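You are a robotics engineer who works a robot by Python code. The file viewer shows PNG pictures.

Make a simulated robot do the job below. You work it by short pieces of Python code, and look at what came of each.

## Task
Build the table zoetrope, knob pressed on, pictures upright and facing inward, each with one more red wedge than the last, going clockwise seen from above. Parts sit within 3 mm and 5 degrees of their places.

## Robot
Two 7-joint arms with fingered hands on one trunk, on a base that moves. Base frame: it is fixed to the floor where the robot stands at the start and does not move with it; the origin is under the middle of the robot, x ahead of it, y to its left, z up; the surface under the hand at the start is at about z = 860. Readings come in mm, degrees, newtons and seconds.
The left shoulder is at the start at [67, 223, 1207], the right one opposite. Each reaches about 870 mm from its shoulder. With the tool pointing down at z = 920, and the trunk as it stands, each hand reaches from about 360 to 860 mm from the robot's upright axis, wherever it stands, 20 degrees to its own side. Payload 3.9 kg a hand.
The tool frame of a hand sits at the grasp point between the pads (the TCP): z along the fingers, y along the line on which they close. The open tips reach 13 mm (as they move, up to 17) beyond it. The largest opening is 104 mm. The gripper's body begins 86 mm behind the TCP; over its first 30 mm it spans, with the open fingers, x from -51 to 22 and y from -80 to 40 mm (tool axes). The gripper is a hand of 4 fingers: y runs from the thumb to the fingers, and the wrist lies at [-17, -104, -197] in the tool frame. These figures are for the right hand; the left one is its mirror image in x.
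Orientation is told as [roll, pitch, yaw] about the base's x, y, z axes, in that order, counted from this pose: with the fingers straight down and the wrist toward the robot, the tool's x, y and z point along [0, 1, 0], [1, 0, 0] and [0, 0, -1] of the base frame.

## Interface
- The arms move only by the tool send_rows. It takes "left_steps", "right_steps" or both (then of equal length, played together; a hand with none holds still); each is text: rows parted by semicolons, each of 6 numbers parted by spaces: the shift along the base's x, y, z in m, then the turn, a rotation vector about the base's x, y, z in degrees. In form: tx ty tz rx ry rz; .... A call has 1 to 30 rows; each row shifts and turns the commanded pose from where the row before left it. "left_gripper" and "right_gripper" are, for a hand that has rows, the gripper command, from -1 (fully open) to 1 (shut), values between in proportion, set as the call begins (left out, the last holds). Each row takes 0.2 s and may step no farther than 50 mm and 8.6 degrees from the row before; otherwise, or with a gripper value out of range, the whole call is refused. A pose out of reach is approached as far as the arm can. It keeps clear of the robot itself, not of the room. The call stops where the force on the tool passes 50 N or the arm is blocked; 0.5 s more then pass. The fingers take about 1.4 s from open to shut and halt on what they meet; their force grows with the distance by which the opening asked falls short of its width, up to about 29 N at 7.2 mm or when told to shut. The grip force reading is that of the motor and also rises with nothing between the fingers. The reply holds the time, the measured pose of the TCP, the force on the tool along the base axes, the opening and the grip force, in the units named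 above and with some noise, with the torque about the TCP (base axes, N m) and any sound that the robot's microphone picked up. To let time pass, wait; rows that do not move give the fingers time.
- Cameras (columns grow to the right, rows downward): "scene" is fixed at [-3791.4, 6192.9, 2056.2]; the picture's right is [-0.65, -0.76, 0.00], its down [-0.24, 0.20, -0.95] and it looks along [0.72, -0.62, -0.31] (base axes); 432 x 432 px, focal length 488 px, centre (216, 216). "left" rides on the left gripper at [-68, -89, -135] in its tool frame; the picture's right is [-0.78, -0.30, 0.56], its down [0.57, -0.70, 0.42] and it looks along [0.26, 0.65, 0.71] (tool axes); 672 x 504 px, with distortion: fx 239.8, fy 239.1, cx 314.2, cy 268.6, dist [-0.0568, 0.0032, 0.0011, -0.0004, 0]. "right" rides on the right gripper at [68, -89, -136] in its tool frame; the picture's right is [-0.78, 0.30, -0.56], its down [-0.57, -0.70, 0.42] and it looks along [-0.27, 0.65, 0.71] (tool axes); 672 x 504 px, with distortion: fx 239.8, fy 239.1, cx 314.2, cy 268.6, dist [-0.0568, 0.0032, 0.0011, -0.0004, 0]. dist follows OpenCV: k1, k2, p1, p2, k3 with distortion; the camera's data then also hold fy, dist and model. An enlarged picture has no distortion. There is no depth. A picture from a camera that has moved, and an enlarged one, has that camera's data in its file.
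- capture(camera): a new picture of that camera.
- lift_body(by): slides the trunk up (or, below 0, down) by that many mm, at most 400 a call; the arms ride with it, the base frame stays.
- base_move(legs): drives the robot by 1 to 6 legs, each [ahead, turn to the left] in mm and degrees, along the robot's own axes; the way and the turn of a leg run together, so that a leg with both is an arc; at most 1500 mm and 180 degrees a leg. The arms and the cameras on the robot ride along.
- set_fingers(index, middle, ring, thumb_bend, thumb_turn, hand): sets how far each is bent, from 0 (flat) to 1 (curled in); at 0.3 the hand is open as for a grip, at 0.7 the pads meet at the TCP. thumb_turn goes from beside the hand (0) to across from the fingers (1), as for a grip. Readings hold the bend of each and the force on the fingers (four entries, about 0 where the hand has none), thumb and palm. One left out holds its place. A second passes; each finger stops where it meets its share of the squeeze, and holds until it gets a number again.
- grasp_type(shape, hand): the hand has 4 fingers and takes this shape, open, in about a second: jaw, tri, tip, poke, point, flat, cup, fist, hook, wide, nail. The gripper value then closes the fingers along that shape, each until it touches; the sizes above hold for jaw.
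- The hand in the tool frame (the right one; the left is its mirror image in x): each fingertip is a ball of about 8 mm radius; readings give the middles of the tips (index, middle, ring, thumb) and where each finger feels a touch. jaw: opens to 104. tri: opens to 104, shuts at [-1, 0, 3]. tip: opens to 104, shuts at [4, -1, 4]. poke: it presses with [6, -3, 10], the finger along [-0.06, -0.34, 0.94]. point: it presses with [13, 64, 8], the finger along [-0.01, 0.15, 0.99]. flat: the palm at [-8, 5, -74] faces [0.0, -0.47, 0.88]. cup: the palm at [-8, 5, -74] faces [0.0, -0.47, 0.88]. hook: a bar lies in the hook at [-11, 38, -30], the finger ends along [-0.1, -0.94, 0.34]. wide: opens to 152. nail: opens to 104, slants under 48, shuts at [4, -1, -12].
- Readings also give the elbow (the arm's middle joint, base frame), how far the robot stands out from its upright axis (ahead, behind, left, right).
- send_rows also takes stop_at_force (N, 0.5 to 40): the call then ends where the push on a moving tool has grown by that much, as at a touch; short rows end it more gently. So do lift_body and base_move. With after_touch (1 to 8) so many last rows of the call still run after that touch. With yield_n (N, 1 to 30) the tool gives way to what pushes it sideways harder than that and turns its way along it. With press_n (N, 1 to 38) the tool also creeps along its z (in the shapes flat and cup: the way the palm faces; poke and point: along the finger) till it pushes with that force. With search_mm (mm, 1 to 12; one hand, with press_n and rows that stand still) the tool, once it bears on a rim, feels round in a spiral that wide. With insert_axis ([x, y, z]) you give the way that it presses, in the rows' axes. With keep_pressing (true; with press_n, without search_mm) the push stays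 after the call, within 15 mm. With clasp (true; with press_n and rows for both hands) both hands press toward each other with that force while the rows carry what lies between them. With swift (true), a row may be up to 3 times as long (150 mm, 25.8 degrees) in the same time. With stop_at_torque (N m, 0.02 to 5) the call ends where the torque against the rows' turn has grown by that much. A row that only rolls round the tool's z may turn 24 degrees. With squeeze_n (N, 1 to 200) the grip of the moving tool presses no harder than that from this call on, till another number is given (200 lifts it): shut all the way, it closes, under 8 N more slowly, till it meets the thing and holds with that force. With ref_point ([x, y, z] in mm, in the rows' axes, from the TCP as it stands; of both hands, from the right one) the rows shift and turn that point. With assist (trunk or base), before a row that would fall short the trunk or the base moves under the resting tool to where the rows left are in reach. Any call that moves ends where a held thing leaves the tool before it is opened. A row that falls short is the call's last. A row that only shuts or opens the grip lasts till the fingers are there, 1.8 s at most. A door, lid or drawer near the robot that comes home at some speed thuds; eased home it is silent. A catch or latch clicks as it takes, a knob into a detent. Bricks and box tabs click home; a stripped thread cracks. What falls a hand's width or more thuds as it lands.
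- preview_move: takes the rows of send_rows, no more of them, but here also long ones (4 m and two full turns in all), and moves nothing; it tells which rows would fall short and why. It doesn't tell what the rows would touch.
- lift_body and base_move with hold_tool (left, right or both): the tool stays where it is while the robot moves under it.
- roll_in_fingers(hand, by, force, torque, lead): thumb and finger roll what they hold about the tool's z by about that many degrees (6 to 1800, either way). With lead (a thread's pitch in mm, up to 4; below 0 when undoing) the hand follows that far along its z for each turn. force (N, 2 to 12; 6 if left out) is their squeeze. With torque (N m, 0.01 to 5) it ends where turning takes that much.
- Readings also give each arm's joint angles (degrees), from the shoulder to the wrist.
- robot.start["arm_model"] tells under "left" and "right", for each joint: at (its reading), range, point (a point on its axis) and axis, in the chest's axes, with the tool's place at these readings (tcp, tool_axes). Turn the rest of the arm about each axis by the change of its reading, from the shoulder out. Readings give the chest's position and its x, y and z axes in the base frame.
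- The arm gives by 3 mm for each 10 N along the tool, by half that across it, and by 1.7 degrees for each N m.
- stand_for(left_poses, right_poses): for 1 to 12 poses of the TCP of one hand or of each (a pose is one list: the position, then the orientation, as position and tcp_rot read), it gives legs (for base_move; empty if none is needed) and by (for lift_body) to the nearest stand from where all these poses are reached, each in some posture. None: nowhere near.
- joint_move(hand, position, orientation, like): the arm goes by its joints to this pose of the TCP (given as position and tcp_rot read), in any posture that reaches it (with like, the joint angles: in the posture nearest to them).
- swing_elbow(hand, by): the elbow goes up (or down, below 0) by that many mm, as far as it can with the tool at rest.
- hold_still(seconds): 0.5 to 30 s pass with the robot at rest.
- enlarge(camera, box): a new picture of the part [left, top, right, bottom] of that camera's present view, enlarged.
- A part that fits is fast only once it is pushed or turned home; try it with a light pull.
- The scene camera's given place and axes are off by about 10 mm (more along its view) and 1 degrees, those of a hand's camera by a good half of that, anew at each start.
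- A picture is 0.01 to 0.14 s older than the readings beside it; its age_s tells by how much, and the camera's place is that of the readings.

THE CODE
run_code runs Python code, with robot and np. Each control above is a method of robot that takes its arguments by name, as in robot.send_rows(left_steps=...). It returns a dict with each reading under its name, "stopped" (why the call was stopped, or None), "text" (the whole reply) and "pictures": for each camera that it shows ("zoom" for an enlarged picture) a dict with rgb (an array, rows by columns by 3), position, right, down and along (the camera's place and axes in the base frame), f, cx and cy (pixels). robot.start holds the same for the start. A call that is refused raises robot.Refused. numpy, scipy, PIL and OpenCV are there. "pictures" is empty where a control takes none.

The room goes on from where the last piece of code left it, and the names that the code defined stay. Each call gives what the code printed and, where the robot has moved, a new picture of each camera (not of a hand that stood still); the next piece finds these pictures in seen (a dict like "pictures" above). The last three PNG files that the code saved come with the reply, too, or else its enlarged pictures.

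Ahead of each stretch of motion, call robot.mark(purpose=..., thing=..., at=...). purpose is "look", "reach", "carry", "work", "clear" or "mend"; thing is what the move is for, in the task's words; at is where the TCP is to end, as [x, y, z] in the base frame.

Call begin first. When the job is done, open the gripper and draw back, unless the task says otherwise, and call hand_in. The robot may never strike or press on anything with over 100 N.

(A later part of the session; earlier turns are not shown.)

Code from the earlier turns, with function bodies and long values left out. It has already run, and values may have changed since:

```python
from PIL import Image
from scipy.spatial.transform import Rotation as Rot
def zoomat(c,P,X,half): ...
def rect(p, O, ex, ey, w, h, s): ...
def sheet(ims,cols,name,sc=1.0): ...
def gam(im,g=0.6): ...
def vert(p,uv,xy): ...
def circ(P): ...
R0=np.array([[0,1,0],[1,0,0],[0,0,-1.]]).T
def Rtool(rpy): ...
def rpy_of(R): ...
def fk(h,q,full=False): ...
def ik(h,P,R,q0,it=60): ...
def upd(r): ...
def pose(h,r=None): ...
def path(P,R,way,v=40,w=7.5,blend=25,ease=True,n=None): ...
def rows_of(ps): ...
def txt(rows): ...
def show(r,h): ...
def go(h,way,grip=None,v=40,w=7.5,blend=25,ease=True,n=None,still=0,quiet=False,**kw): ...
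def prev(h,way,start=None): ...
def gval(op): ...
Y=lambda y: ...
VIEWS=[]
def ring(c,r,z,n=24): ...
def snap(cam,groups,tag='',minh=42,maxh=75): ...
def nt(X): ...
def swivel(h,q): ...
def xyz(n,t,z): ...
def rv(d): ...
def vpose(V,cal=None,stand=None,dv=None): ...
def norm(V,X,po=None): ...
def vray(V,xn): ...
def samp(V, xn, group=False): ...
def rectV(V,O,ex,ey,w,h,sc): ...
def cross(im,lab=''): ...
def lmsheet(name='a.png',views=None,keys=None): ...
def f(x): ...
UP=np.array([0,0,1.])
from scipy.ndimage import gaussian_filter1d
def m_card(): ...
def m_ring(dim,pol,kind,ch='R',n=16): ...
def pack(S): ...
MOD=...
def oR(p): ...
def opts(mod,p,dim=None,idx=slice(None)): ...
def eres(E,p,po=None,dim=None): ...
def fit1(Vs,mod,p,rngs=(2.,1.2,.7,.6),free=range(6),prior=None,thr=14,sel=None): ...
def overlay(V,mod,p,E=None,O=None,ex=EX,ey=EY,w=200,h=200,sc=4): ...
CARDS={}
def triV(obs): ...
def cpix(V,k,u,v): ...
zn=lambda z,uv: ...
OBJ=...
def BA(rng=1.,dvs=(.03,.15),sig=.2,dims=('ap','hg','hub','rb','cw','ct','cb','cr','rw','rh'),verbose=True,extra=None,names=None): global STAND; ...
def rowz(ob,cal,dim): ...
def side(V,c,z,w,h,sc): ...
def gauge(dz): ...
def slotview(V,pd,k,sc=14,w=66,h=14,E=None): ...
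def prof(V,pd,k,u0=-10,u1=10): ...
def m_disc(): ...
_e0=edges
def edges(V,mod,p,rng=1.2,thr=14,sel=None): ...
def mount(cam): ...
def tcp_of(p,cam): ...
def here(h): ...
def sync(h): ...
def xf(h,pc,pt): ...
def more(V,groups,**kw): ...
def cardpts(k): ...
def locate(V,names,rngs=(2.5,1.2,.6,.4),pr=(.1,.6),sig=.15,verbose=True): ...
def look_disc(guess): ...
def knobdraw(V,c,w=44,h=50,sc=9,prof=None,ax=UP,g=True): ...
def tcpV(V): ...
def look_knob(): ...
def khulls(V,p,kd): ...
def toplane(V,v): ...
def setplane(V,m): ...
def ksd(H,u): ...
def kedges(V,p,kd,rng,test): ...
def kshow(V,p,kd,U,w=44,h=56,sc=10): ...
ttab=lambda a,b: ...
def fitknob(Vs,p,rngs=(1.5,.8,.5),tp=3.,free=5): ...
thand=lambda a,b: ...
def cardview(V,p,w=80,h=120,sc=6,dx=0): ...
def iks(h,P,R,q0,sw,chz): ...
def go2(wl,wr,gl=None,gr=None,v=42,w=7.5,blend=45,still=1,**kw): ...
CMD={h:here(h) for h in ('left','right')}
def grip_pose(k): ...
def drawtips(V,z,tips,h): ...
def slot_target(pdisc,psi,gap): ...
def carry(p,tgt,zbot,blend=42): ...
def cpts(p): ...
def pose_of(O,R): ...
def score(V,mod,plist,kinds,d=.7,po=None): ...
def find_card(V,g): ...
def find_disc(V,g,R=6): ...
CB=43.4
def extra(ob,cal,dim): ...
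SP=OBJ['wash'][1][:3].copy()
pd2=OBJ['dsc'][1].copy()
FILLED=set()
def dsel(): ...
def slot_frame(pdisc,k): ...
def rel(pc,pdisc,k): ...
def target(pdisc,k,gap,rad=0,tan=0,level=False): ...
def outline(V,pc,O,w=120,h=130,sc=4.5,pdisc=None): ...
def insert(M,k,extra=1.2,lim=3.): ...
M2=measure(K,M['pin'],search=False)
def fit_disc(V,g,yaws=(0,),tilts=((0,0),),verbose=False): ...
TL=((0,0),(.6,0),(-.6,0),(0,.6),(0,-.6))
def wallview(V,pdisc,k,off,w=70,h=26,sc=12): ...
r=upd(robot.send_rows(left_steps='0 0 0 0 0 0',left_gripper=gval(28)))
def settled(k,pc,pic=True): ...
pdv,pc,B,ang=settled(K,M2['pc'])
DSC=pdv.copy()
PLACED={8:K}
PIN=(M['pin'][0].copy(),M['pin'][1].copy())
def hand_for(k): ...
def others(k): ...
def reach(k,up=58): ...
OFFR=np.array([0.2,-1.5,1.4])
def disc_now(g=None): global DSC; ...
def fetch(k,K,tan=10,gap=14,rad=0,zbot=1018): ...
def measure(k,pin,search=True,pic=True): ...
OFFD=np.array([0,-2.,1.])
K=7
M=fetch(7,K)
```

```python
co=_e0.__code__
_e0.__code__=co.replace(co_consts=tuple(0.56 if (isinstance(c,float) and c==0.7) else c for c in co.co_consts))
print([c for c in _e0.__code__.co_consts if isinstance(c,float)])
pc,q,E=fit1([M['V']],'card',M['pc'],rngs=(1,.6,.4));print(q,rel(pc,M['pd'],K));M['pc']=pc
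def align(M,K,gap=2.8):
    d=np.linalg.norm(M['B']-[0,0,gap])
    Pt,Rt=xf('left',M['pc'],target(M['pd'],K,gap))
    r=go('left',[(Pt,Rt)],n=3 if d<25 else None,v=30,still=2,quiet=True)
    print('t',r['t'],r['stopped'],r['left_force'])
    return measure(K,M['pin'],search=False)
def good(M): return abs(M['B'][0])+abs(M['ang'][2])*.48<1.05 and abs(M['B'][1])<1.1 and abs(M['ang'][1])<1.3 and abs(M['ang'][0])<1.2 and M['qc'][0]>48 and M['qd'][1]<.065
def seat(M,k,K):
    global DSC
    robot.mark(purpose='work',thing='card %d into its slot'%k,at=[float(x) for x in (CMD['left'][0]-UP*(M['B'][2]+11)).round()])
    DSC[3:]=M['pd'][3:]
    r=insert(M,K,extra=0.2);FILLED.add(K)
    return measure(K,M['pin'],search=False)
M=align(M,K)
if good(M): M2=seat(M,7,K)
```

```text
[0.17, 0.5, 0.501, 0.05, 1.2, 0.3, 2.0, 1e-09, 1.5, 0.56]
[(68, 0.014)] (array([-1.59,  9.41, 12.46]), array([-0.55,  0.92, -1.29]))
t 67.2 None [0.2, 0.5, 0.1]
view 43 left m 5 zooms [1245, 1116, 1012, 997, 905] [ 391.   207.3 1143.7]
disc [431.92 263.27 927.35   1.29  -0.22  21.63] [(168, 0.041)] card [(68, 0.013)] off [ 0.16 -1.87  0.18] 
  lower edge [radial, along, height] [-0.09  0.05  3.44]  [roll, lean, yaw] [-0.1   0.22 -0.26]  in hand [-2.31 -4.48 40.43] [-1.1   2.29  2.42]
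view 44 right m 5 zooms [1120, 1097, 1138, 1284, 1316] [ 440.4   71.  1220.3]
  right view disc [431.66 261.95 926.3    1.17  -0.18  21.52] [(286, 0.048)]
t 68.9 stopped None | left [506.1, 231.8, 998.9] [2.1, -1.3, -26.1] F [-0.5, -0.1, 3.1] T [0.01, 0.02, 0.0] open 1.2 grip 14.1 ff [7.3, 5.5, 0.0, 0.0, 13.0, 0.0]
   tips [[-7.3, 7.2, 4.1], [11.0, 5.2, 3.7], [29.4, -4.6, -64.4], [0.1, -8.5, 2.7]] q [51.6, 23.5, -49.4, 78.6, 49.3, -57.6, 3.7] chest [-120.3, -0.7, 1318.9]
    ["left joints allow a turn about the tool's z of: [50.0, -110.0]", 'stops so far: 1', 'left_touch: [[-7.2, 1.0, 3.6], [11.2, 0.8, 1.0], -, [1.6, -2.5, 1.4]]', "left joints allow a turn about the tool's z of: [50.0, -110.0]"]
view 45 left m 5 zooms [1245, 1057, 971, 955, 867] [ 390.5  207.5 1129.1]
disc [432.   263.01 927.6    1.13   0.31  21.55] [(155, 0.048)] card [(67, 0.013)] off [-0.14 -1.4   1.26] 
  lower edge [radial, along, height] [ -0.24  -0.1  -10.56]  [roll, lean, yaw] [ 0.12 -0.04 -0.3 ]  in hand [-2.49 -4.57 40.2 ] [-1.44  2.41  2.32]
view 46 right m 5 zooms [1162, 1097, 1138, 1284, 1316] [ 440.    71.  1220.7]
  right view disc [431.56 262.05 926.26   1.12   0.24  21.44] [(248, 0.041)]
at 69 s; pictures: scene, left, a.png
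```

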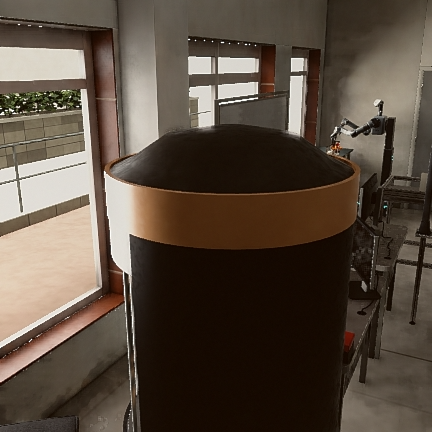

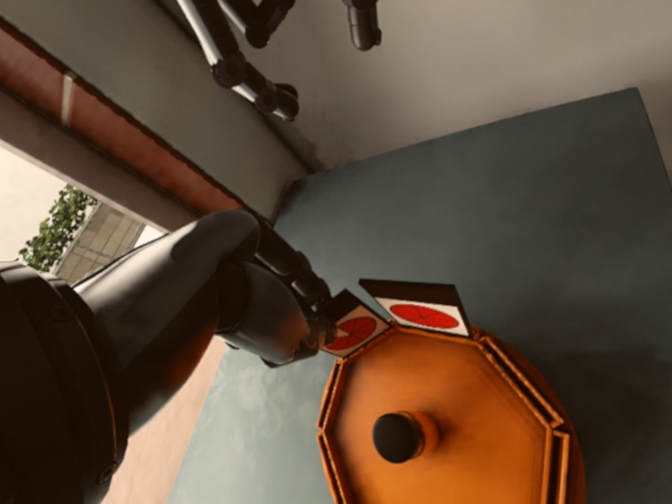

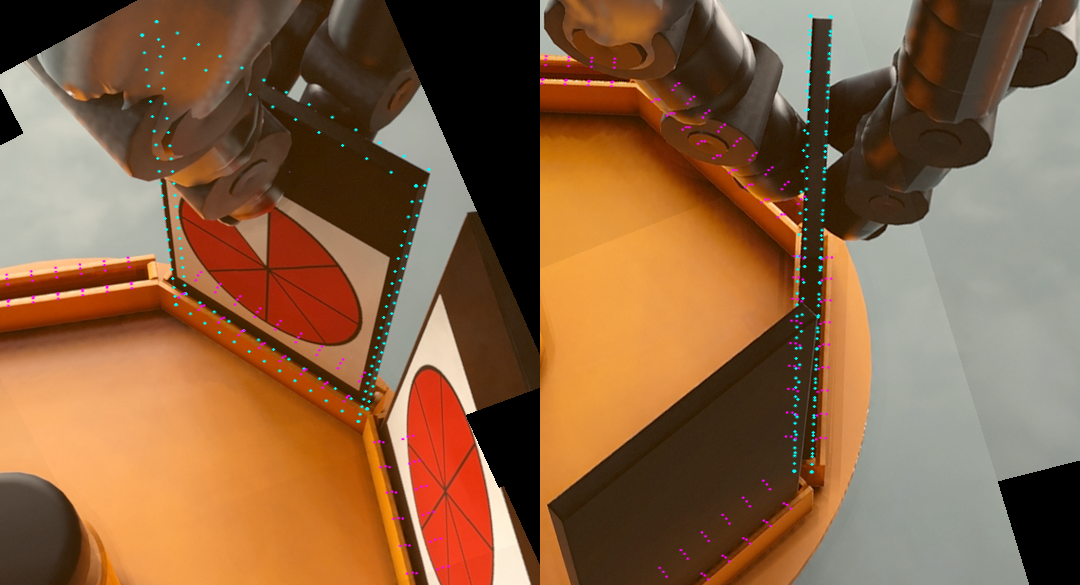

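```python
PINS=[np.array([.48,1.27,3.53]),Rot.from_matrix(R0@M['pin'][1]).as_rotvec()*57.296]
def setpin():
    global PIN
    PIN=(PIN[0],R0.T@rv(np.mean(PINS,0)))
def release(k,K,M2):
    global DSC
    assert M2['B'][2]<-9.5
    robot.mark(purpose='clear',thing='card %d'%k,at=[float(x) for x in (CMD['left'][0]+UP*45).round()])
    r=upd(robot.send_rows(left_steps='0 0 0 0 0 0',left_gripper=gval(28)));print('open',r['left_opening'],r['stopped'],[l for l in r['text'].split('\n') if 'heard' in l])
    DSC[3:]=M2['pd'][3:]
    pdv,pc,B,ang=settled(K,M2['pc'],pic=False);DSC[3:]=pdv[3:];PLACED[k]=K
    assert B[2]<-9.5 and abs(ang[1])<5 and r['left_opening']>20
_ins=insert
def insert(M,k,extra=0.2,lim=3.): return _ins(M,k,extra=-0.5,lim=lim)
setpin();release(7,K,M2)
V,p,G=reach(6)
assert abs(G[0])<4 and abs(G[1]+1)<2.2 and abs(G[2]-3)<3
K=0;M=fetch(6,K)
```

```text
open 27.3 None []
view 47 left rest 5 zooms [1232, 1056, 963, 946, 858] [ 391.9  208.1 1128.9]
disc [432.88 263.45 927.85   1.06   0.4   20.99] [(159, 0.05)] card [(62, 0.018)] 
  lower edge [radial, along, height] [-0.46 -0.17 -9.99]  [roll, lean, yaw] [-0.26  3.4   0.08]
t 72.9 stopped None | left [388.2, 437.9, 993.4] [0.3, -1.8, 18.9] F [-0.2, 0.7, -0.8] T [0.0, 0.03, 0.01] open 27.2 grip 0.0 ff [0.1, 0.0, 0.0, 0.0, 0.0, 0.1]
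   tips [[-9.1, 21.9, 3.5], [10.6, 21.2, 3.7], [30.5, -6.7, -54.4], [1.4, -22.1, 3.1]] q [27.5, 44.1, -35.2, 102.0, 27.0, -66.7, 41.9] chest [-119.6, -0.5, 1317.7]
    ["left joints allow a turn about the tool's z of: [130.0, -90.0]", 'stops so far: 1', 'left_mean force: [0.42, 0.05, -0.86]', "left joints allow a turn about the tool's z of: [130.0, -90.0]"]
   rows 12 cmd [388.45 440.14 992.47] [ 0.11 -1.87 19.06]
view 48 left at6 1 zooms [1392] [ 321.8  344.1 1127.4]
card [386.24 439.09 952.05  -0.1    0.16  22.03] [(61, 0.015)] grip point in tool [1.67 0.12 5.14] off [-0.42 -2.83  3.5 ]
t 74.8 stopped None | left [388.4, 438.2, 993.3] [0.2, -1.7, 18.9] F [-0.1, -1.0, 0.2] T [0.01, -0.01, -0.02] open 0.0 grip 14.1 ff [8.3, 5.4, 0.0, 0.1, 13.3, 0.0]
   tips [[-7.3, 6.4, 3.9], [11.3, 4.7, 3.7], [29.5, -7.2, -59.0], [0.1, -9.4, 2.6]] q [27.5, 44.1, -35.2, 102.0, 26.9, -66.7, 41.9] chest [-119.4, -0.3, 1317.7]
    ["left joints allow a turn about the tool's z of: [130.0, -90.0]", 'stops so far: 1', 'left_mean force: [0.17, -0.05, 0.11]', 'left_touch: [[-6.4, 0.8, 4.5], [11.3, -0.2, 2.9], -, [0.1, -4.8, 3.5]]', "left joints allow a turn about the tool's z of: [130.0, -90.0]"]
view 49 left grip 1 zooms [1395] [ 322.   344.3 1127.3]
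gripped [385.06 438.49 954.38  -0.05  -0.93  21.57] [(66, 0.02)] [ 1.03 -4.67 41.32] [-0.15  0.8   2.69]
view 50 right d 4 zooms [1097, 1138, 1284, 1316] [ 440.1   71.2 1220.6]
disc by right camera [431.56 261.99 926.23   0.94   0.64  20.98] [(276, 0.04)]
t 77.4 stopped None | left [506.4, 300.0, 1022.5] [1.4, -1.0, 17.9] F [0.4, -0.1, 0.0] T [0.02, -0.01, 0.05] open 0.0 grip 13.6 ff [7.9, 5.5, 0.0, 0.1, 13.1, 0.0]
   tips [[-7.3, 6.4, 3.9], [11.3, 4.7, 3.7], [30.3, -5.8, -64.6], [0.1, -9.4, 2.6]] q [50.4, 23.9, -49.1, 81.1, 23.4, -72.4, 51.1] chest [-119.1, -0.7, 1318.0]
    ["left joints allow a turn about the tool's z of: [90.0, -80.0]", 'stops so far: 1', 'left_mean force: [0.51, -0.21, -0.52]', 'left_touch: [[-7.1, 0.1, 3.9], [10.5, 0.2, 3.1], -, [0.2, -4.0, 3.5]]', "left joints allow a turn about the tool's z of: [90.0, -80.0]"]
   rows 12 cmd [ 505.4   300.49 1023.91] [ 1.1  -1.09 17.98]
view 51 left m 5 zooms [1245, 1109, 1004, 986, 894] [ 440.5  204.5 1154.8]
disc [433.45 263.84 927.09   0.91   0.64  21.03] [(163, 0.051)] card [(65, 0.017)] off [ 0.21 -1.81 -0.29] 
  lower edge [radial, along, height] [-0.41  9.42 12.61]  [roll, lean, yaw] [-0.53  0.65 -1.6 ]  in hand [ 0.74 -5.63 41.35] [-0.92  2.55  1.53]
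view 52 right m 5 zooms [1015, 1097, 1138, 1284, 1316] [ 440.3   70.9 1220.5]
  right view disc [431.46 262.08 926.33   0.91   0.61  20.97] [(267, 0.048)]
at 77 s; pictures: scene, left, a.png
```

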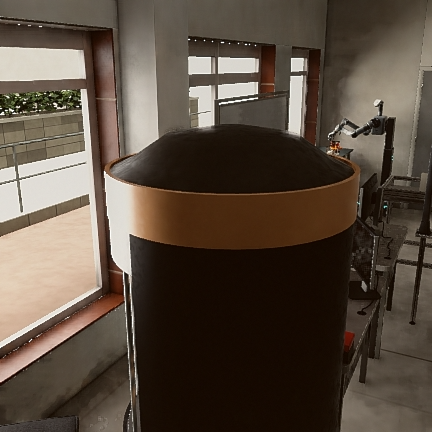

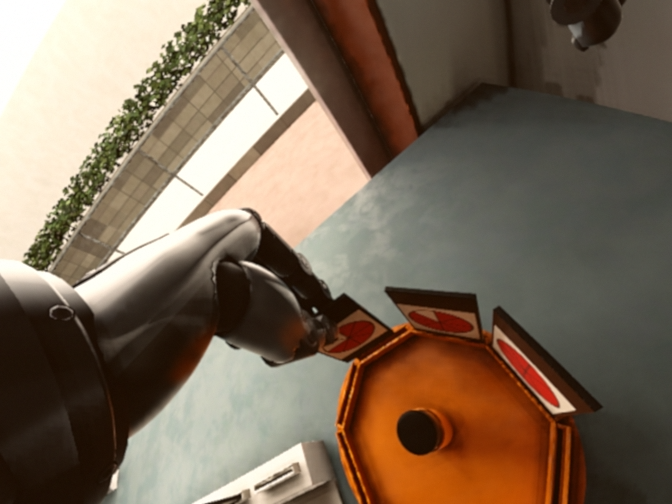

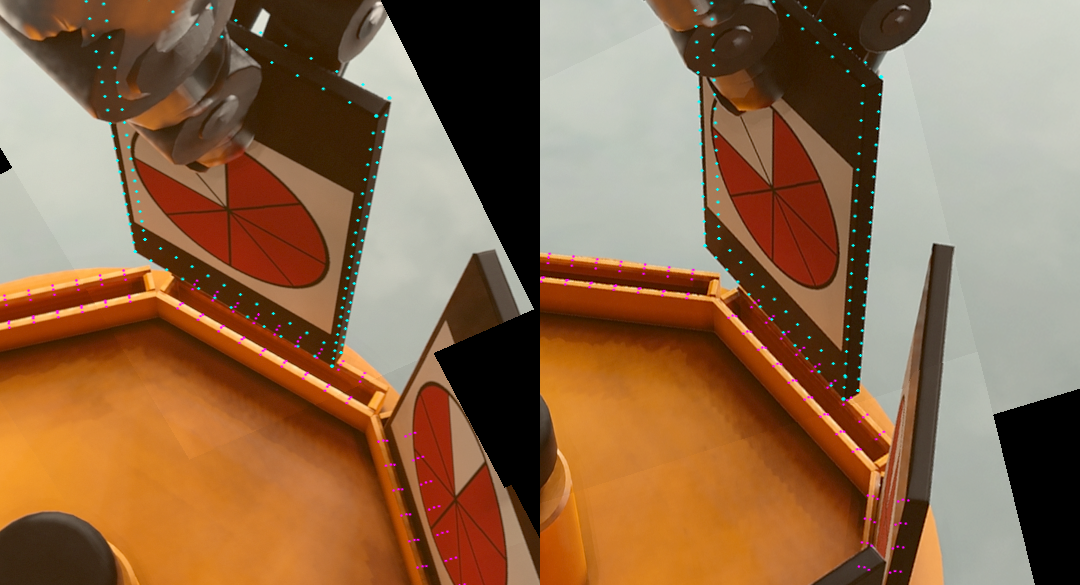

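```python
for i in (4,12,13,9,27,29):
    V=VIEWS[i];p=OBJ['c6'][1];R=oR(p);o,_=vpose(V);l=R.T@(o-p[:3])
    im=gam(rectV(V,p[:3]+R@[-2.5,0,-38],-R[:,1],-R[:,2],20,30,12),.8)
    col=gaussian_filter1d(im.astype(float).mean((1,2)),1.5,order=1)
    print(i,round((l[2]+33)/-l[0],2),[(round(-23-(j+.5)/12,1),int(col[j]*10)) for j in range(1,len(col)-1) if abs(col[j])>1 and abs(col[j])>=max(abs(col[j-1]),abs(col[j+1]))])
PINS.append(Rot.from_matrix(R0@M['pin'][1]).as_rotvec()*57.296);setpin()
M=align(M,K)
if good(M): M2=seat(M,6,K)
```

```text
4 1.08 [(-25.6, -75), (-31.0, 30), (-32.5, 67)]
12 1.08 [(-24.6, -90), (-30.1, 37), (-31.6, 83), (-39.9, -10), (-41.2, -11)]
13 1.39 [(-24.1, 18), (-24.7, -220), (-25.1, 20), (-31.0, 85), (-31.9, 23), (-32.2, -14), (-32.7, 177), (-33.1, -27), (-41.9, -18), (-43.4, -20), (-44.0, -19), (-44.5, 47), (-44.9, -64), (-45.4, 11), (-47.1, 16), (-47.7, 19)]
9 1.87 [(-23.6, -161), (-24.3, 22), (-29.8, -11), (-30.5, 55), (-31.6, 16), (-32.0, -16), (-32.7, 140), (-33.4, -16), (-40.8, -10), (-42.8, -16), (-43.8, -15), (-44.4, 30), (-45.0, -54), (-45.6, 10), (-49.0, 13), (-49.5, 14)]
27 2.95 [(-27.1, -14), (-28.7, 29), (-32.3, 74), (-42.5, -12), (-44.9, -32), (-46.9, 10)]
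29 2.53 [(-29.4, 50), (-32.5, 93), (-42.4, -13), (-43.2, -18), (-44.8, -46), (-45.9, 16), (-48.0, 11)]
t 78.5 None [0.2, 0.2, 0.0]
view 53 left m 5 zooms [1232, 1103, 1006, 996, 904] [ 444.   190.8 1144.6]
disc [431.5  262.6  927.95   0.19   0.42  20.77] [(144, 0.079)] card [(63, 0.022)] off [ 0.96 -1.67 -0.05] 
  lower edge [radial, along, height] [0.13 0.53 2.71]  [roll, lean, yaw] [1.17 0.48 0.32]  in hand [ 0.93 -5.98 41.37] [-0.24  2.74  1.55]
view 54 right m 5 zooms [1059, 1097, 1138, 1284, 1316] [ 440.1   71.2 1220.6]
  right view disc [431.52 262.1  926.18   0.93   0.6   20.95] [(251, 0.037)]
at 79 s; pictures: scene, left, a.png
```

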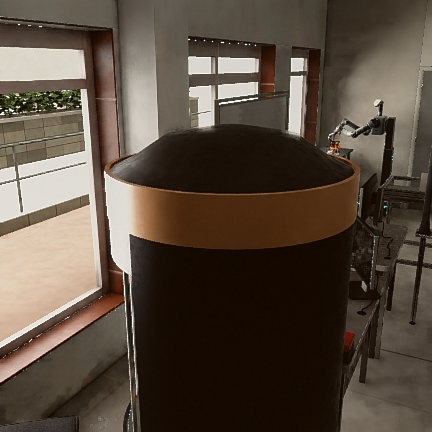

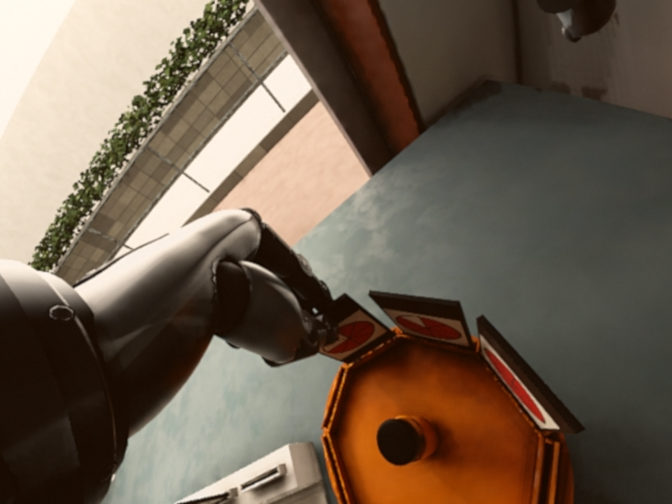

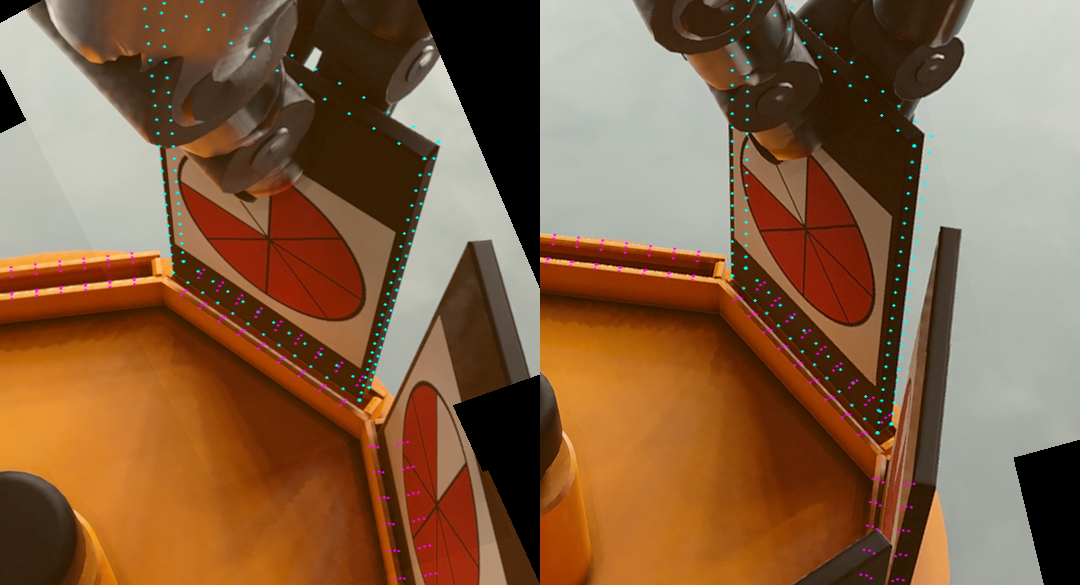

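```python
def fit_disc2(V,g,pr=.12):
    pl=[g+[a,b,c,0,0,0] for a in np.arange(-3,3.1,.4) for b in np.arange(-3,3.1,.4) for c in (-1.6,-.8,0,.8,1.6)]
    M_=MOD['disc'];k=np.isin(M_['kind'],['slot','slo'])&dsel()
    X0=opts('disc',g)[k];N=M_['n'][k]@oR(g).T;X=X0[None]+(np.array(pl)[:,:3]-g[:3])[:,None]
    a,ga=samp(V,norm(V,X+N*.5));b,gb=samp(V,norm(V,X-N*.5))
    sc=np.clip((a-b)[:,np.arange(k.sum()),M_['ch'][k]]*M_['pol'][k]*(ga&gb),-40,60).sum(1)
    best=None;tried=[]
    for j in np.argsort(-sc)[:40]:
        if any(np.linalg.norm(pl[j][:3]-t)<1.0 for t in tried):continue
        tried.append(pl[j][:3])
        p,q,E=fit1([V],'disc',pl[j],rngs=(.6,.45,.4),sel=dsel(),prior=[3,3,3,pr/4,pr/4,pr/4])
        n=(abs(eres(E[0],p))<.1).sum()
        if best is None or n>best[0]:best=(n,p,q)
        if len(tried)>=4:break
    return best[1],best[2]
def right_disc(extra=()):
    Vr=snap('right',list(extra)+[ring(DSC,83,927,40)],'d',maxh=62)
    g=DSC.copy();g[:3]+=[-.6,-.8,-.5];best=None
    for dy in (0,1,-1,2.2,-2.2):
        for tl in TL+((1.2,0),(-1.2,0),(0,1.2),(0,-1.2)):
            g2=g.copy();g2[5]+=dy;g2[3:5]+=tl
            p,q,E=fit1([Vr],'disc',g2,rngs=(1.5,.7,.4,.4),sel=dsel(),prior=[.3,.3,.3,1,1,3])
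            n=(abs(eres(E[0],p))<.1).sum()
            if best is None or n>best[0]:best=(n,p,q)
        if best[2][0][1]<.06 and best[0]>60:break
    return Vr,best[1],best[2]
def measure(k,pin,search=True,pic=True,V=None):
    P,R=here('left');g=pose_of(P+R@pin[0],R@pin[1])
    V=V or snap('left',[cpts(g),ring(DSC,83,927,40)],'m',maxh=58)
    Vr,pdr,qr=right_disc([cpts(g)]);DSC[3:]=pdr[3:]
    pdv,qd=fit_disc2(V,DSC+[0,0,.6,0,0,0])
    pc,qc,E=find_card(V,g) if search else fit1([V],'card',g,rngs=(2,1.2,.6,.4))
    if not search and (qc[0][0]<50 or qc[0][1]>.07): pc,qc,E=find_card(V,g)
    B,ang=rel(pc,pdv,k);P,R=tcpV(V)
    pin=(R.T@(pc[:3]-P),R.T@oR(pc));off=P-CMD['left'][0]+DSC[:3]-pdv[:3]
    print('disc',pdv,qd,'right',pdr,qr,'card',qc,'off',off,'\n  lower edge [radial, along, height]',B,' [roll, lean, yaw]',ang,' in hand',pin[0],Rot.from_matrix(R0@pin[1]).as_rotvec()*57.3)
    O=slot_frame(pdv,k)[0]+UP*(20+max(B[2],0)*.5)
    Q=oR(pdr)@oR(pdv).T;pcr=pose_of(Q@(pc[:3]-pdv[:3])+pdr[:3],Q@oR(pc))
    sheet([outline(V,pc,O,pdisc=pdv),outline(Vr,pcr,O,pdisc=pdr)],2,'a.png')
    return dict(V=V,pc=pc,pd=pdv,B=B,ang=ang,pin=pin,qc=qc[0],qd=qd[0],off=off,Vr=Vr,pdr=pdr,pcr=pcr)
M=measure(K,M['pin'],search=False,V=M['V'])
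```

```text
view 55 right d 5 zooms [1059, 1097, 1139, 1284, 1317] [ 440.1   71.2 1220.6]
disc [431.52 262.62 928.06   0.12   0.53  20.82] [(144, 0.084)] right [431.43 262.27 925.99   0.91   0.54  20.89] [(250, 0.034)] card [(63, 0.022)] off [ 0.95 -1.69 -0.15] 
  lower edge [radial, along, height] [0.1  0.45 2.75]  [roll, lean, yaw] [1.25 0.37 0.27]  in hand [ 0.93 -5.98 41.37] [-0.24  2.74  1.55]
at 79 s; pictures: a.png
```

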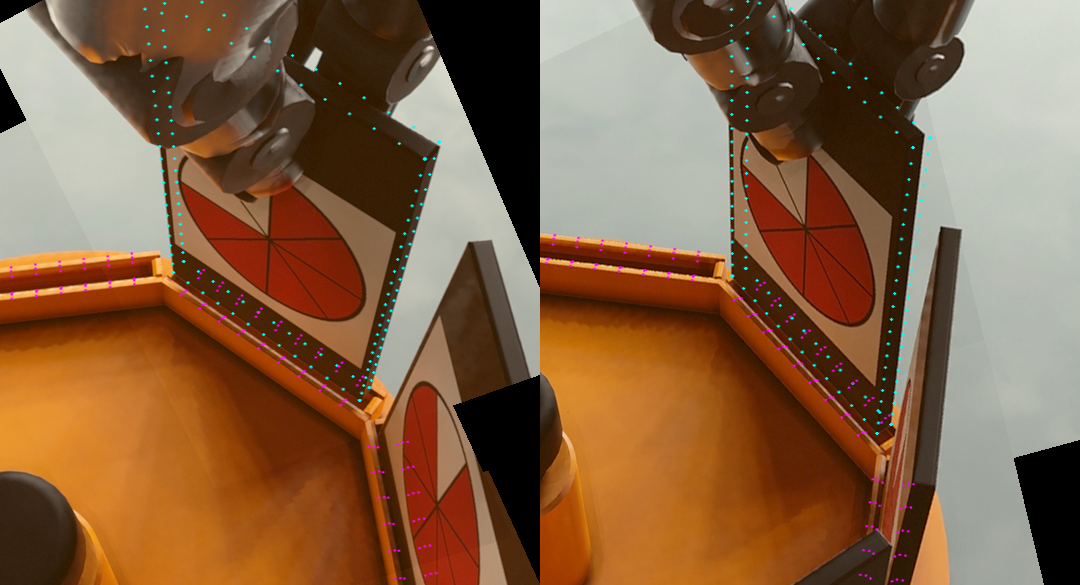

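```python
Vo=M['V']
Vn=snap('left',[cpts(M['pc']),ring(DSC,83,927,40)],'m',maxh=58)
print([(z['position'],z['age_s']) for z in Vo['z']],[(z['position'],z['age_s']) for z in Vn['z']])
ims=[]
for V in (Vo,Vn):
    p,q=fit_disc2(V,DSC+[0,0,.6,0,0,0]);E=edges(V,'disc',p,.4,sel=dsel());print(p,q);ims.append(overlay(V,'disc',p,E,sc=3.4))
    pc,qc,E=fit1([V],'card',M['pc']);print(pc,qc,rel(pc,p,K))
sheet(ims,2,'b.png')
```

```text
view 56 left m 5 zooms [1244, 1103, 1006, 996, 904] [ 444.   190.8 1144.6]
[(array([ 444. ,  190.8, 1144.6]), 0.031), (array([ 444. ,  190.8, 1144.6]), 0.031), (array([ 444. ,  190.8, 1144.6]), 0.031), (array([ 444. ,  190.8, 1144.6]), 0.031), (array([ 444. ,  190.8, 1144.6]), 0.031)] [(array([ 444. ,  190.8, 1144.6]), 0.031), (array([ 444. ,  190.8, 1144.6]), 0.031), (array([ 444. ,  190.8, 1144.6]), 0.031), (array([ 444. ,  190.8, 1144.6]), 0.031), (array([ 444. ,  190.8, 1144.6]), 0.031)]
[431.52 262.62 928.06   0.12   0.53  20.82] [(144, 0.084)]
[503.54 289.36 973.49   1.38   0.9   21.09] [(64, 0.022)] (array([0.11, 0.46, 2.74]), array([1.26, 0.37, 0.28]))
[431.8  262.29 927.58   0.91   0.53  20.89] [(141, 0.067)]
[503.47 289.21 973.66   1.34   0.9   21.05] [(65, 0.02)] (array([-0.16,  0.66,  3.38]), array([0.43, 0.37, 0.16]))
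at 79 s; pictures: b.png
```

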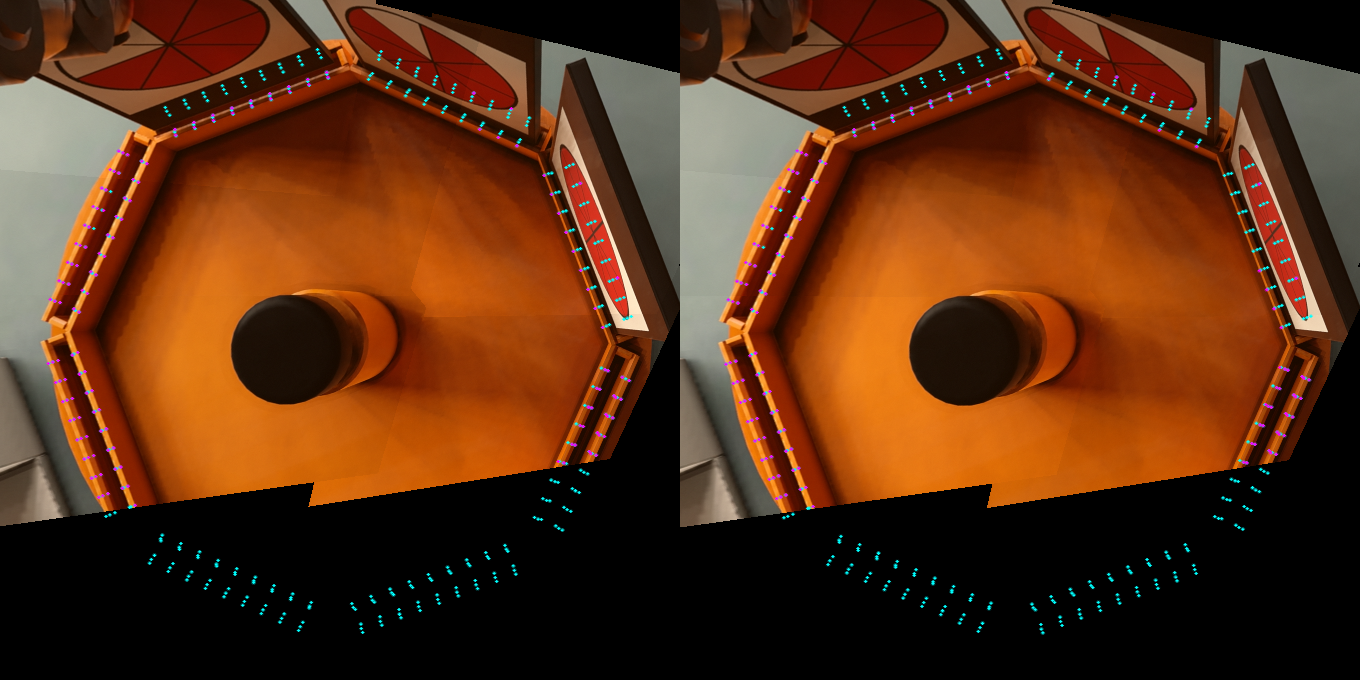

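```python
def fit_disc2(V,g):
    pl=[g+[a,b,c,0,0,0] for a in np.arange(-3,3.1,.4) for b in np.arange(-3,3.1,.4) for c in (-1.6,-.8,0,.8,1.6)]
    M_=MOD['disc'];k=np.isin(M_['kind'],['slot','slo'])&dsel()
    X0=opts('disc',g)[k];N=M_['n'][k]@oR(g).T;X=X0[None]+(np.array(pl)[:,:3]-g[:3])[:,None]
    a,ga=samp(V,norm(V,X+N*.5));b,gb=samp(V,norm(V,X-N*.5))
    sc=np.clip((a-b)[:,np.arange(k.sum()),M_['ch'][k]]*M_['pol'][k]*(ga&gb),-40,60).sum(1)
    best=None;tried=[]
    for j in np.argsort(-sc)[:60]:
        if any(np.linalg.norm(pl[j][:3]-t)<1.0 for t in tried):continue
        tried.append(pl[j][:3])
        p,q,E=fit1([V],'disc',pl[j],rngs=(.6,.45,.4),sel=dsel(),free=[0,1,2])
        n=(abs(eres(E[0],p))<.12).sum()
        if best is None or n>best[0]:best=(n,p,q)
        if len(tried)>=5:break
    return best[1],best[2]
def right_card(M,K):
    p,q,E=fit1([M['Vr']],'card',M['pcr'],rngs=(1.5,1,.6,.4));print('  by the right camera',q,rel(p,M['pdr'],K));return p,q
M=measure(K,M['pin'],search=False,V=Vn);right_card(M,K)
def good(M): return abs(M['B'][0])+abs(M['ang'][2])*.48<1.05 and abs(M['B'][1])<1.1 and abs(M['ang'][1])<1.3 and abs(M['ang'][0])<1.2 and M['qc'][0]>48 and M['qd'][1]<.11
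if good(M): M2=seat(M,6,K)
```

```text
view 57 right d 5 zooms [1059, 1097, 1139, 1284, 1317] [ 440.1   71.2 1220.6]
disc [431.79 262.29 927.58   0.91   0.53  20.89] [(141, 0.065)] right [431.43 262.28 925.98   0.91   0.53  20.89] [(250, 0.036)] card [(65, 0.02)] off [ 0.67 -1.36  0.33] 
  lower edge [radial, along, height] [-0.15  0.66  3.37]  [roll, lean, yaw] [0.43 0.37 0.16]  in hand [ 0.82 -6.08 41.21] [-0.27  2.74  1.52]
  by the right camera [(68, 0.04)] (array([-0.3 ,  0.41,  3.74]), array([0.42, 0.32, 0.03]))
t 80.4 stopped None | left [509.7, 289.5, 999.8] [1.6, -1.8, 19.5] F [0.4, 0.5, 1.6] T [0.0, 0.01, 0.0] open 0.0 grip 14.2 ff [9.2, 5.0, 0.1, 0.0, 14.1, 0.1]
   tips [[-6.4, 4.7, 5.4], [11.3, 4.7, 3.7], [30.2, -3.9, -64.0], [0.1, -9.4, 2.6]] q [49.6, 21.4, -51.1, 77.9, 19.6, -70.5, 54.3] chest [-119.6, -0.5, 1318.0]
    ["left joints allow a turn about the tool's z of: [90.0, -70.0]", 'stops so far: 1', 'left_touch: [[-6.9, -0.2, 3.1], [11.2, -0.7, 3.0], -, [-0.1, -4.0, 2.4]]', "left joints allow a turn about the tool's z of: [90.0, -70.0]"]
view 58 left m 5 zooms [1244, 1143, 1031, 1021, 922] [ 444.6  191.  1129.3]
view 59 right d 5 zooms [1102, 1097, 1138, 1284, 1316] [ 439.9   71.  1220.7]
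disc [432.03 263.03 926.21   0.97   0.54  20.61] [(127, 0.075)] right [431.23 262.51 925.36   0.97   0.54  20.61] [(244, 0.052)] card [(48, 0.023)] off [ 0.91 -1.62  1.23] 
  lower edge [radial, along, height] [ -0.35  -0.63 -10.39]  [roll, lean, yaw] [-0.06  0.75  0.17]  in hand [ 0.57 -6.36 40.99] [-0.67  3.12  1.34]
at 80 s; pictures: scene, left, a.png
```

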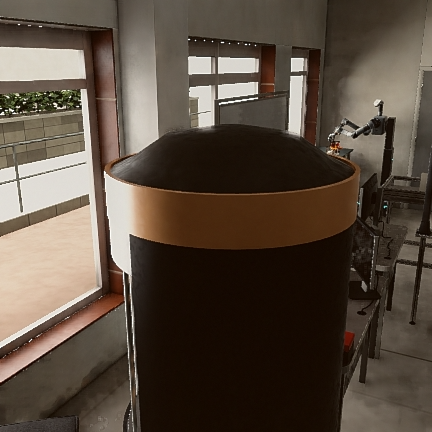

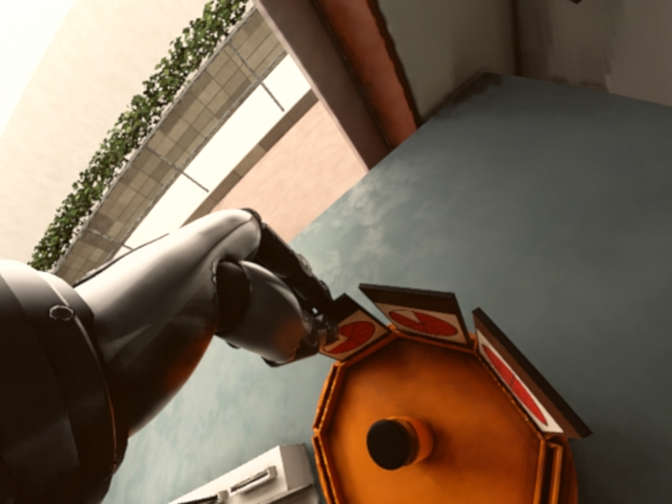

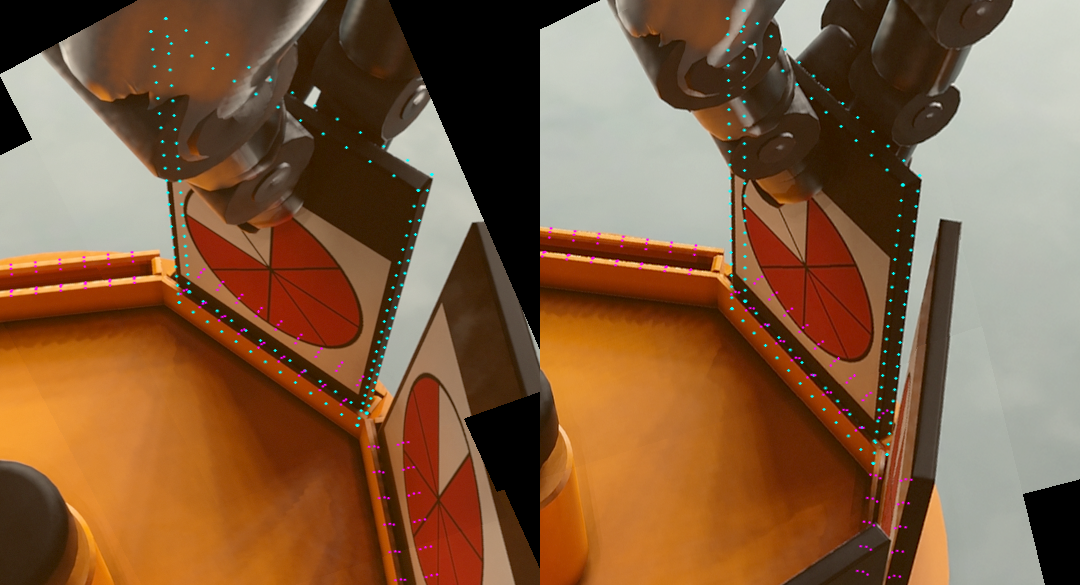

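```python
def disc_now():
    Vr,p,q=right_disc();print('disc by right camera',p,q);DSC[3:]=p[3:];DSC[:3]=SP+UP*16.0+np.r_[oR(p)[:2,2]*-5,0];return Vr,p
def rest_fit(V,pdv,k):
    pl=[];O,Rd=slot_frame(pdv,k)
    for a in np.arange(-5,5.1,.5):
        for dz in (0,1,-1):
            for dt in (-.7,0,.7):
                Rc=Rd@rv([0,a,0]);pl.append(pose_of(O+Rd@[-a*.08,dt,-10.5+dz]-Rc@[2,0,-CB],Rc))
    g=pl[int(score(V,'card',pl,['cream'],1.).argmax())]
    p,q,E=fit1([V],'card',g,rngs=(1.5,1,.6,.4));B,ang=rel(p,pdv,k);return p,q[0],B,ang
def settled(k,pc,pic=True):
    V=snap('left',[cpts(pc),ring(DSC,83,927,40)],'rest',maxh=58);disc_now()
    pdv,qd=fit_disc2(V,DSC+[0,0,.6,0,0,0]);p,q,B,ang=rest_fit(V,pdv,k)
    print('at rest: disc',pdv,qd,'card',q,'\n  lower edge [radial, along, height]',B,' [roll, lean, yaw]',ang)
    return pdv,p,B,ang
release(6,K,M2)
V,p,G=reach(5)
K=1;tg=target(DSC,K,14,0,10);Rt=oR(tg)@PIN[1].T;Pt=tg[:3]+UP*41
prev('left',[(np.r_[CMD['left'][0][:2],1103],CMD['left'][1]),(np.r_[Pt[:2],1103],Rt),(Pt,Rt)])
```

```text
open 26.9 None []
view 60 left rest 5 zooms [1232, 1133, 1034, 1024, 925] [ 444.5  190.8 1128.9]
view 61 right d 4 zooms [1097, 1138, 1284, 1316] [ 440.2   71.1 1220.6]
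disc by right camera [431.65 261.63 926.68   0.68   0.99  20.69] [(237, 0.054)]
at rest: disc [431.69 263.04 927.36   0.68   0.99  20.69] [(123, 0.086)] card (47, 0.022) 
  lower edge [radial, along, height] [ -0.01  -0.4  -11.1 ]  [roll, lean, yaw] [0.07 3.42 0.01]
t 85.3 stopped None | left [219.8, 629.7, 951.1] [0.1, -2.1, 19.3] F [0.5, -0.5, 0.3] T [0.01, 0.03, -0.01] open 27.6 grip 0.2 ff [0.0, 0.0, 0.0, 0.0, 0.1, 0.0]
   tips [[-9.6, 22.0, 4.0], [10.9, 22.3, 4.0], [30.1, -6.8, -54.1], [-0.7, -23.8, 3.5]] q [-1.2, 63.1, -11.1, 101.5, 50.6, -46.4, 16.5] chest [-119.8, -0.3, 1317.6]
    ["left joints allow a turn about the tool's z of: [130.0, -180.0]", 'stops so far: 1', 'left_mean force: [0.11, 0.4, 0.25]', "left joints allow a turn about the tool's z of: [130.0, -180.0]"]
   rows 17 cmd [219.43 630.67 952.88] [ 0.13 -2.04 19.63]
view 62 left at5 1 zooms [1362] [ 152.9  535.3 1084. ]
card [217.68 630.85 908.6   -0.05   0.5   22.05] [(58, 0.018)] grip point in tool [1.06 0.3  6.08] off [-0.67 -2.31  4.41]
every row is in reach
left fingertips at the last pose, as now bent (base frame): [[474.0, 351.0, 1021.0], [456.0, 360.0, 1022.0], [427.0, 340.0, 1080.0], [446.0, 315.0, 1021.0]]
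at 85 s; pictures: scene, left, a.png
```

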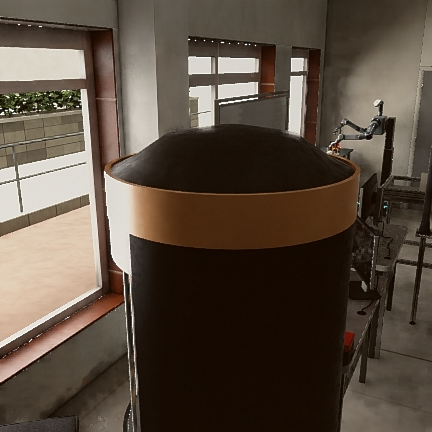

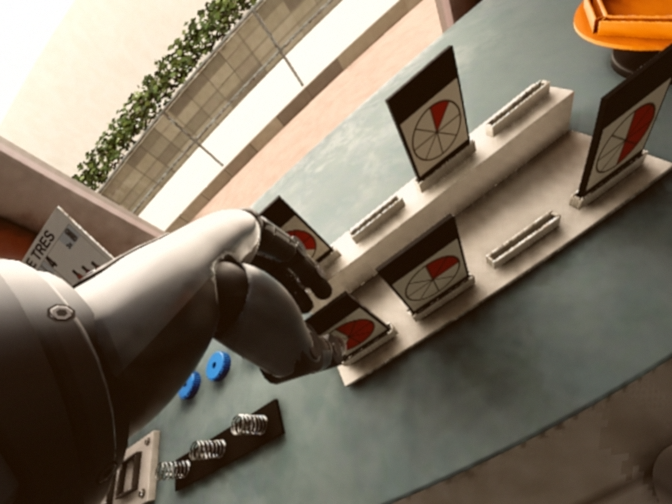

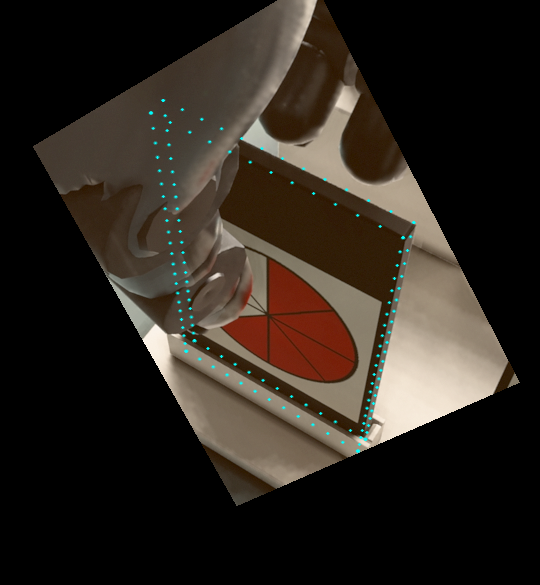

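```python
more(V,[cardpts(k) for k in (1,2,4)],maxh=60)
locate(V,['c1','c2','c4'])
p,q,E=fit1([V],'card',OBJ['c5'][1],rngs=(1.2,.6,.4));print(p,q,OBJ['c5'][1])
P,R=tcpV(V);pm=OBJ['c5'][1];print(R.T@(pm[:3]+oR(pm)@[2,0,38.7]-P))
sheet([overlay(V,'card',x,edges(V,'card',x,.4),ex=-oR(x)[:,1],ey=-oR(x)[:,2],w=80,h=90,sc=8) for x in (pm,p)],2,'a.png')
```

```text
view 63 left  5 zooms [1188, 1298, 1084, 847, 908] [ 152.9  535.3 1084. ]
locate 62 [-0.15  0.15 -0.05  1.05 -0.09  0.18] [('c1', 84, 0.04), ('c2', 84, 0.04), ('c4', 84, 0.07)]
[218.29 630.19 908.5   -0.15   0.66  22.  ] [(57, 0.019)] [216.75 628.65 912.55   0.08  -0.01  22.13]
[-0.07 -2.06  1.79]
at 85 s; pictures: a.png
```

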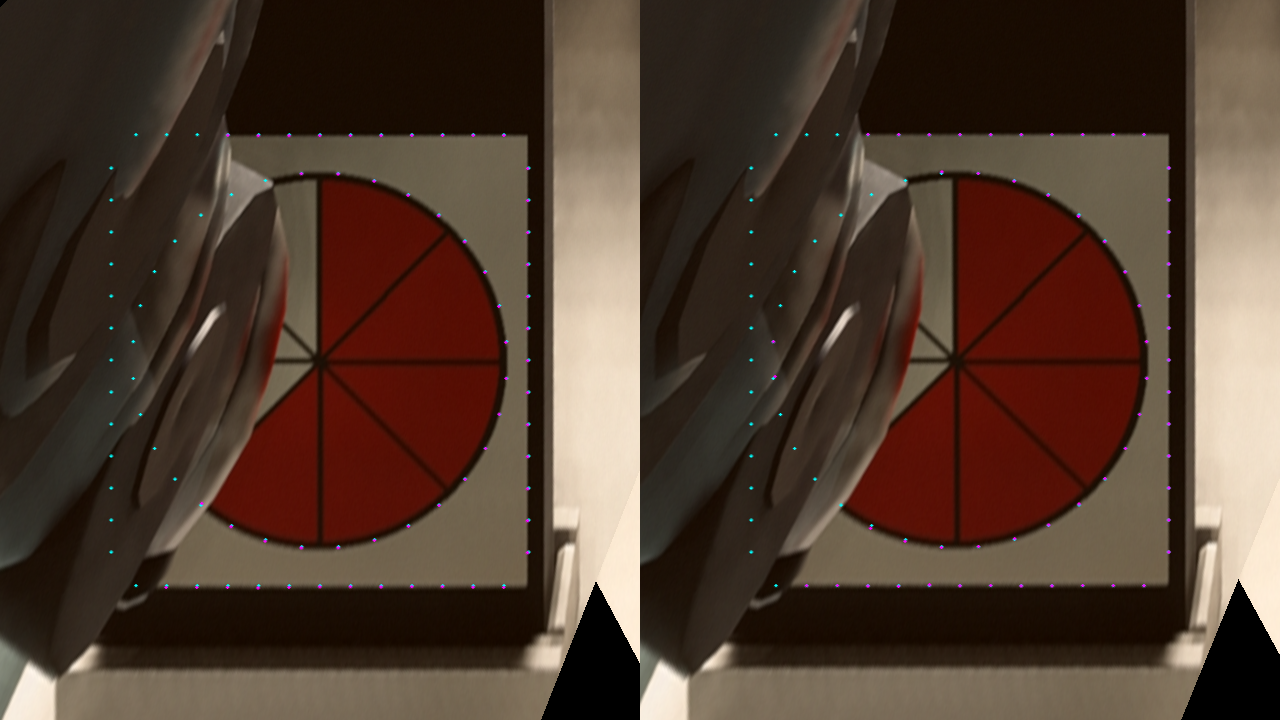

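```python
K=1;M=fetch(5,K);right_card(M,K)
assert M['qc'][0]>48
PINS.append(Rot.from_matrix(R0@M['pin'][1]).as_rotvec()*57.296);setpin()
M=align(M,K);right_card(M,K)
```

```text
t 86.8 stopped None | left [220.0, 629.7, 951.0] [0.1, -2.1, 19.3] F [-0.2, -0.3, -0.2] T [-0.01, -0.03, 0.0] open 0.1 grip 14.0 ff [3.6, 5.5, 0.0, 0.1, 9.1, 0.0]
   tips [[-7.0, 7.3, 4.0], [10.5, 6.0, 4.3], [29.4, -7.3, -55.9], [-0.5, -8.7, 3.2]] q [-1.2, 63.1, -11.1, 101.5, 50.6, -46.5, 16.5] chest [-119.4, -0.1, 1317.6]
    ["left joints allow a turn about the tool's z of: [130.0, -180.0]", 'stops so far: 1', 'left_mean force: [0.23, 0.01, 0.14]', 'left_touch: [[-8.6, 1.7, 2.8], [12.2, -0.6, 4.3], -, [1.3, -2.5, 2.7]]', "left joints allow a turn about the tool's z of: [130.0, -180.0]"]
view 63 left grip 1 zooms [1362] [ 153.2  535.3 1084. ]
gripped [216.28 629.67 912.84   0.13   0.27  22.72] [(67, 0.018)] [ 0.24 -5.23 40.28] [-0.03  2.44  3.34]
view 64 right d 4 zooms [1097, 1139, 1284, 1317] [ 440.1   71.3 1220.6]
disc by right camera [431.34 262.29 925.75   0.77   0.69  20.52] [(241, 0.04)]
t 90.6 stopped None | left [458.5, 338.7, 1023.8] [1.1, -1.9, 62.6] F [0.2, 0.0, -0.4] T [0.01, 0.0, -0.02] open 0.0 grip 13.9 ff [5.9, 6.6, 0.1, 0.1, 12.4, 0.0]
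   tips [[-7.0, 7.3, 4.0], [11.1, 4.9, 4.0], [30.3, -4.5, -64.7], [-0.5, -8.7, 3.2]] q [52.5, 23.4, -54.0, 81.2, 16.6, -98.6, 92.4] chest [-119.9, -0.4, 1316.3]
    ["left joints allow a turn about the tool's z of: [150.0, -60.0]", 'stops so far: 1', 'left_mean force: [0.21, 0.03, -0.03]', 'left_touch: [[-8.3, 2.1, 2.5], [10.5, -0.9, 4.0], -, [1.2, -2.4, 3.1]]', "left joints allow a turn about the tool's z of: [150.0, -60.0]"]
   rows 18 cmd [ 458.06  340.36 1023.95] [ 1.11 -2.05 62.99]
view 65 left m 5 zooms [1245, 1111, 1007, 992, 899] [ 478.8  223.3 1155.3]
view 66 right d 5 zooms [990, 1097, 1138, 1284, 1316] [ 440.4   70.7 1220.5]
disc [433.05 262.91 928.22   0.7    0.97  20.67] [(133, 0.06)] right [431.69 261.64 926.58   0.7    0.97  20.67] [(236, 0.056)] card [(67, 0.024)] off [ 1.25 -1.49  0.03] 
  lower edge [radial, along, height] [-2.06  9.95 13.34]  [roll, lean, yaw] [0.56 1.99 3.37]  in hand [ 0.65 -6.24 40.22] [0.73 4.24 6.35]
  by the right camera [(77, 0.056)] (array([-1.29,  9.95, 12.89]), array([0.5 , 1.96, 3.19]))
t 91.7 None [0.0, -0.1, -0.3]
view 67 left m 5 zooms [1244, 1136, 1030, 1017, 917] [ 476.1  215.4 1141.1]
view 68 right d 5 zooms [1064, 1097, 1138, 1284, 1316] [ 440.2   71.  1220.5]
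disc [432.1  263.4  928.12   0.59   0.93  20.68] [(112, 0.063)] right [431.71 261.49 926.96   0.59   0.93  20.68] [(211, 0.048)] card [(67, 0.024)] off [ 0.63 -1.08 -0.47] 
  lower edge [radial, along, height] [0.18 0.62 2.52]  [roll, lean, yaw] [ 0.15 -0.07  0.39]  in hand [ 0.56 -6.4  40.05] [0.74 4.3  6.36]
  by the right camera [(76, 0.058)] (array([1.22, 0.84, 1.43]), array([ 0.14, -0.04,  0.29]))
at 92 s; pictures: scene, left, a.png
```

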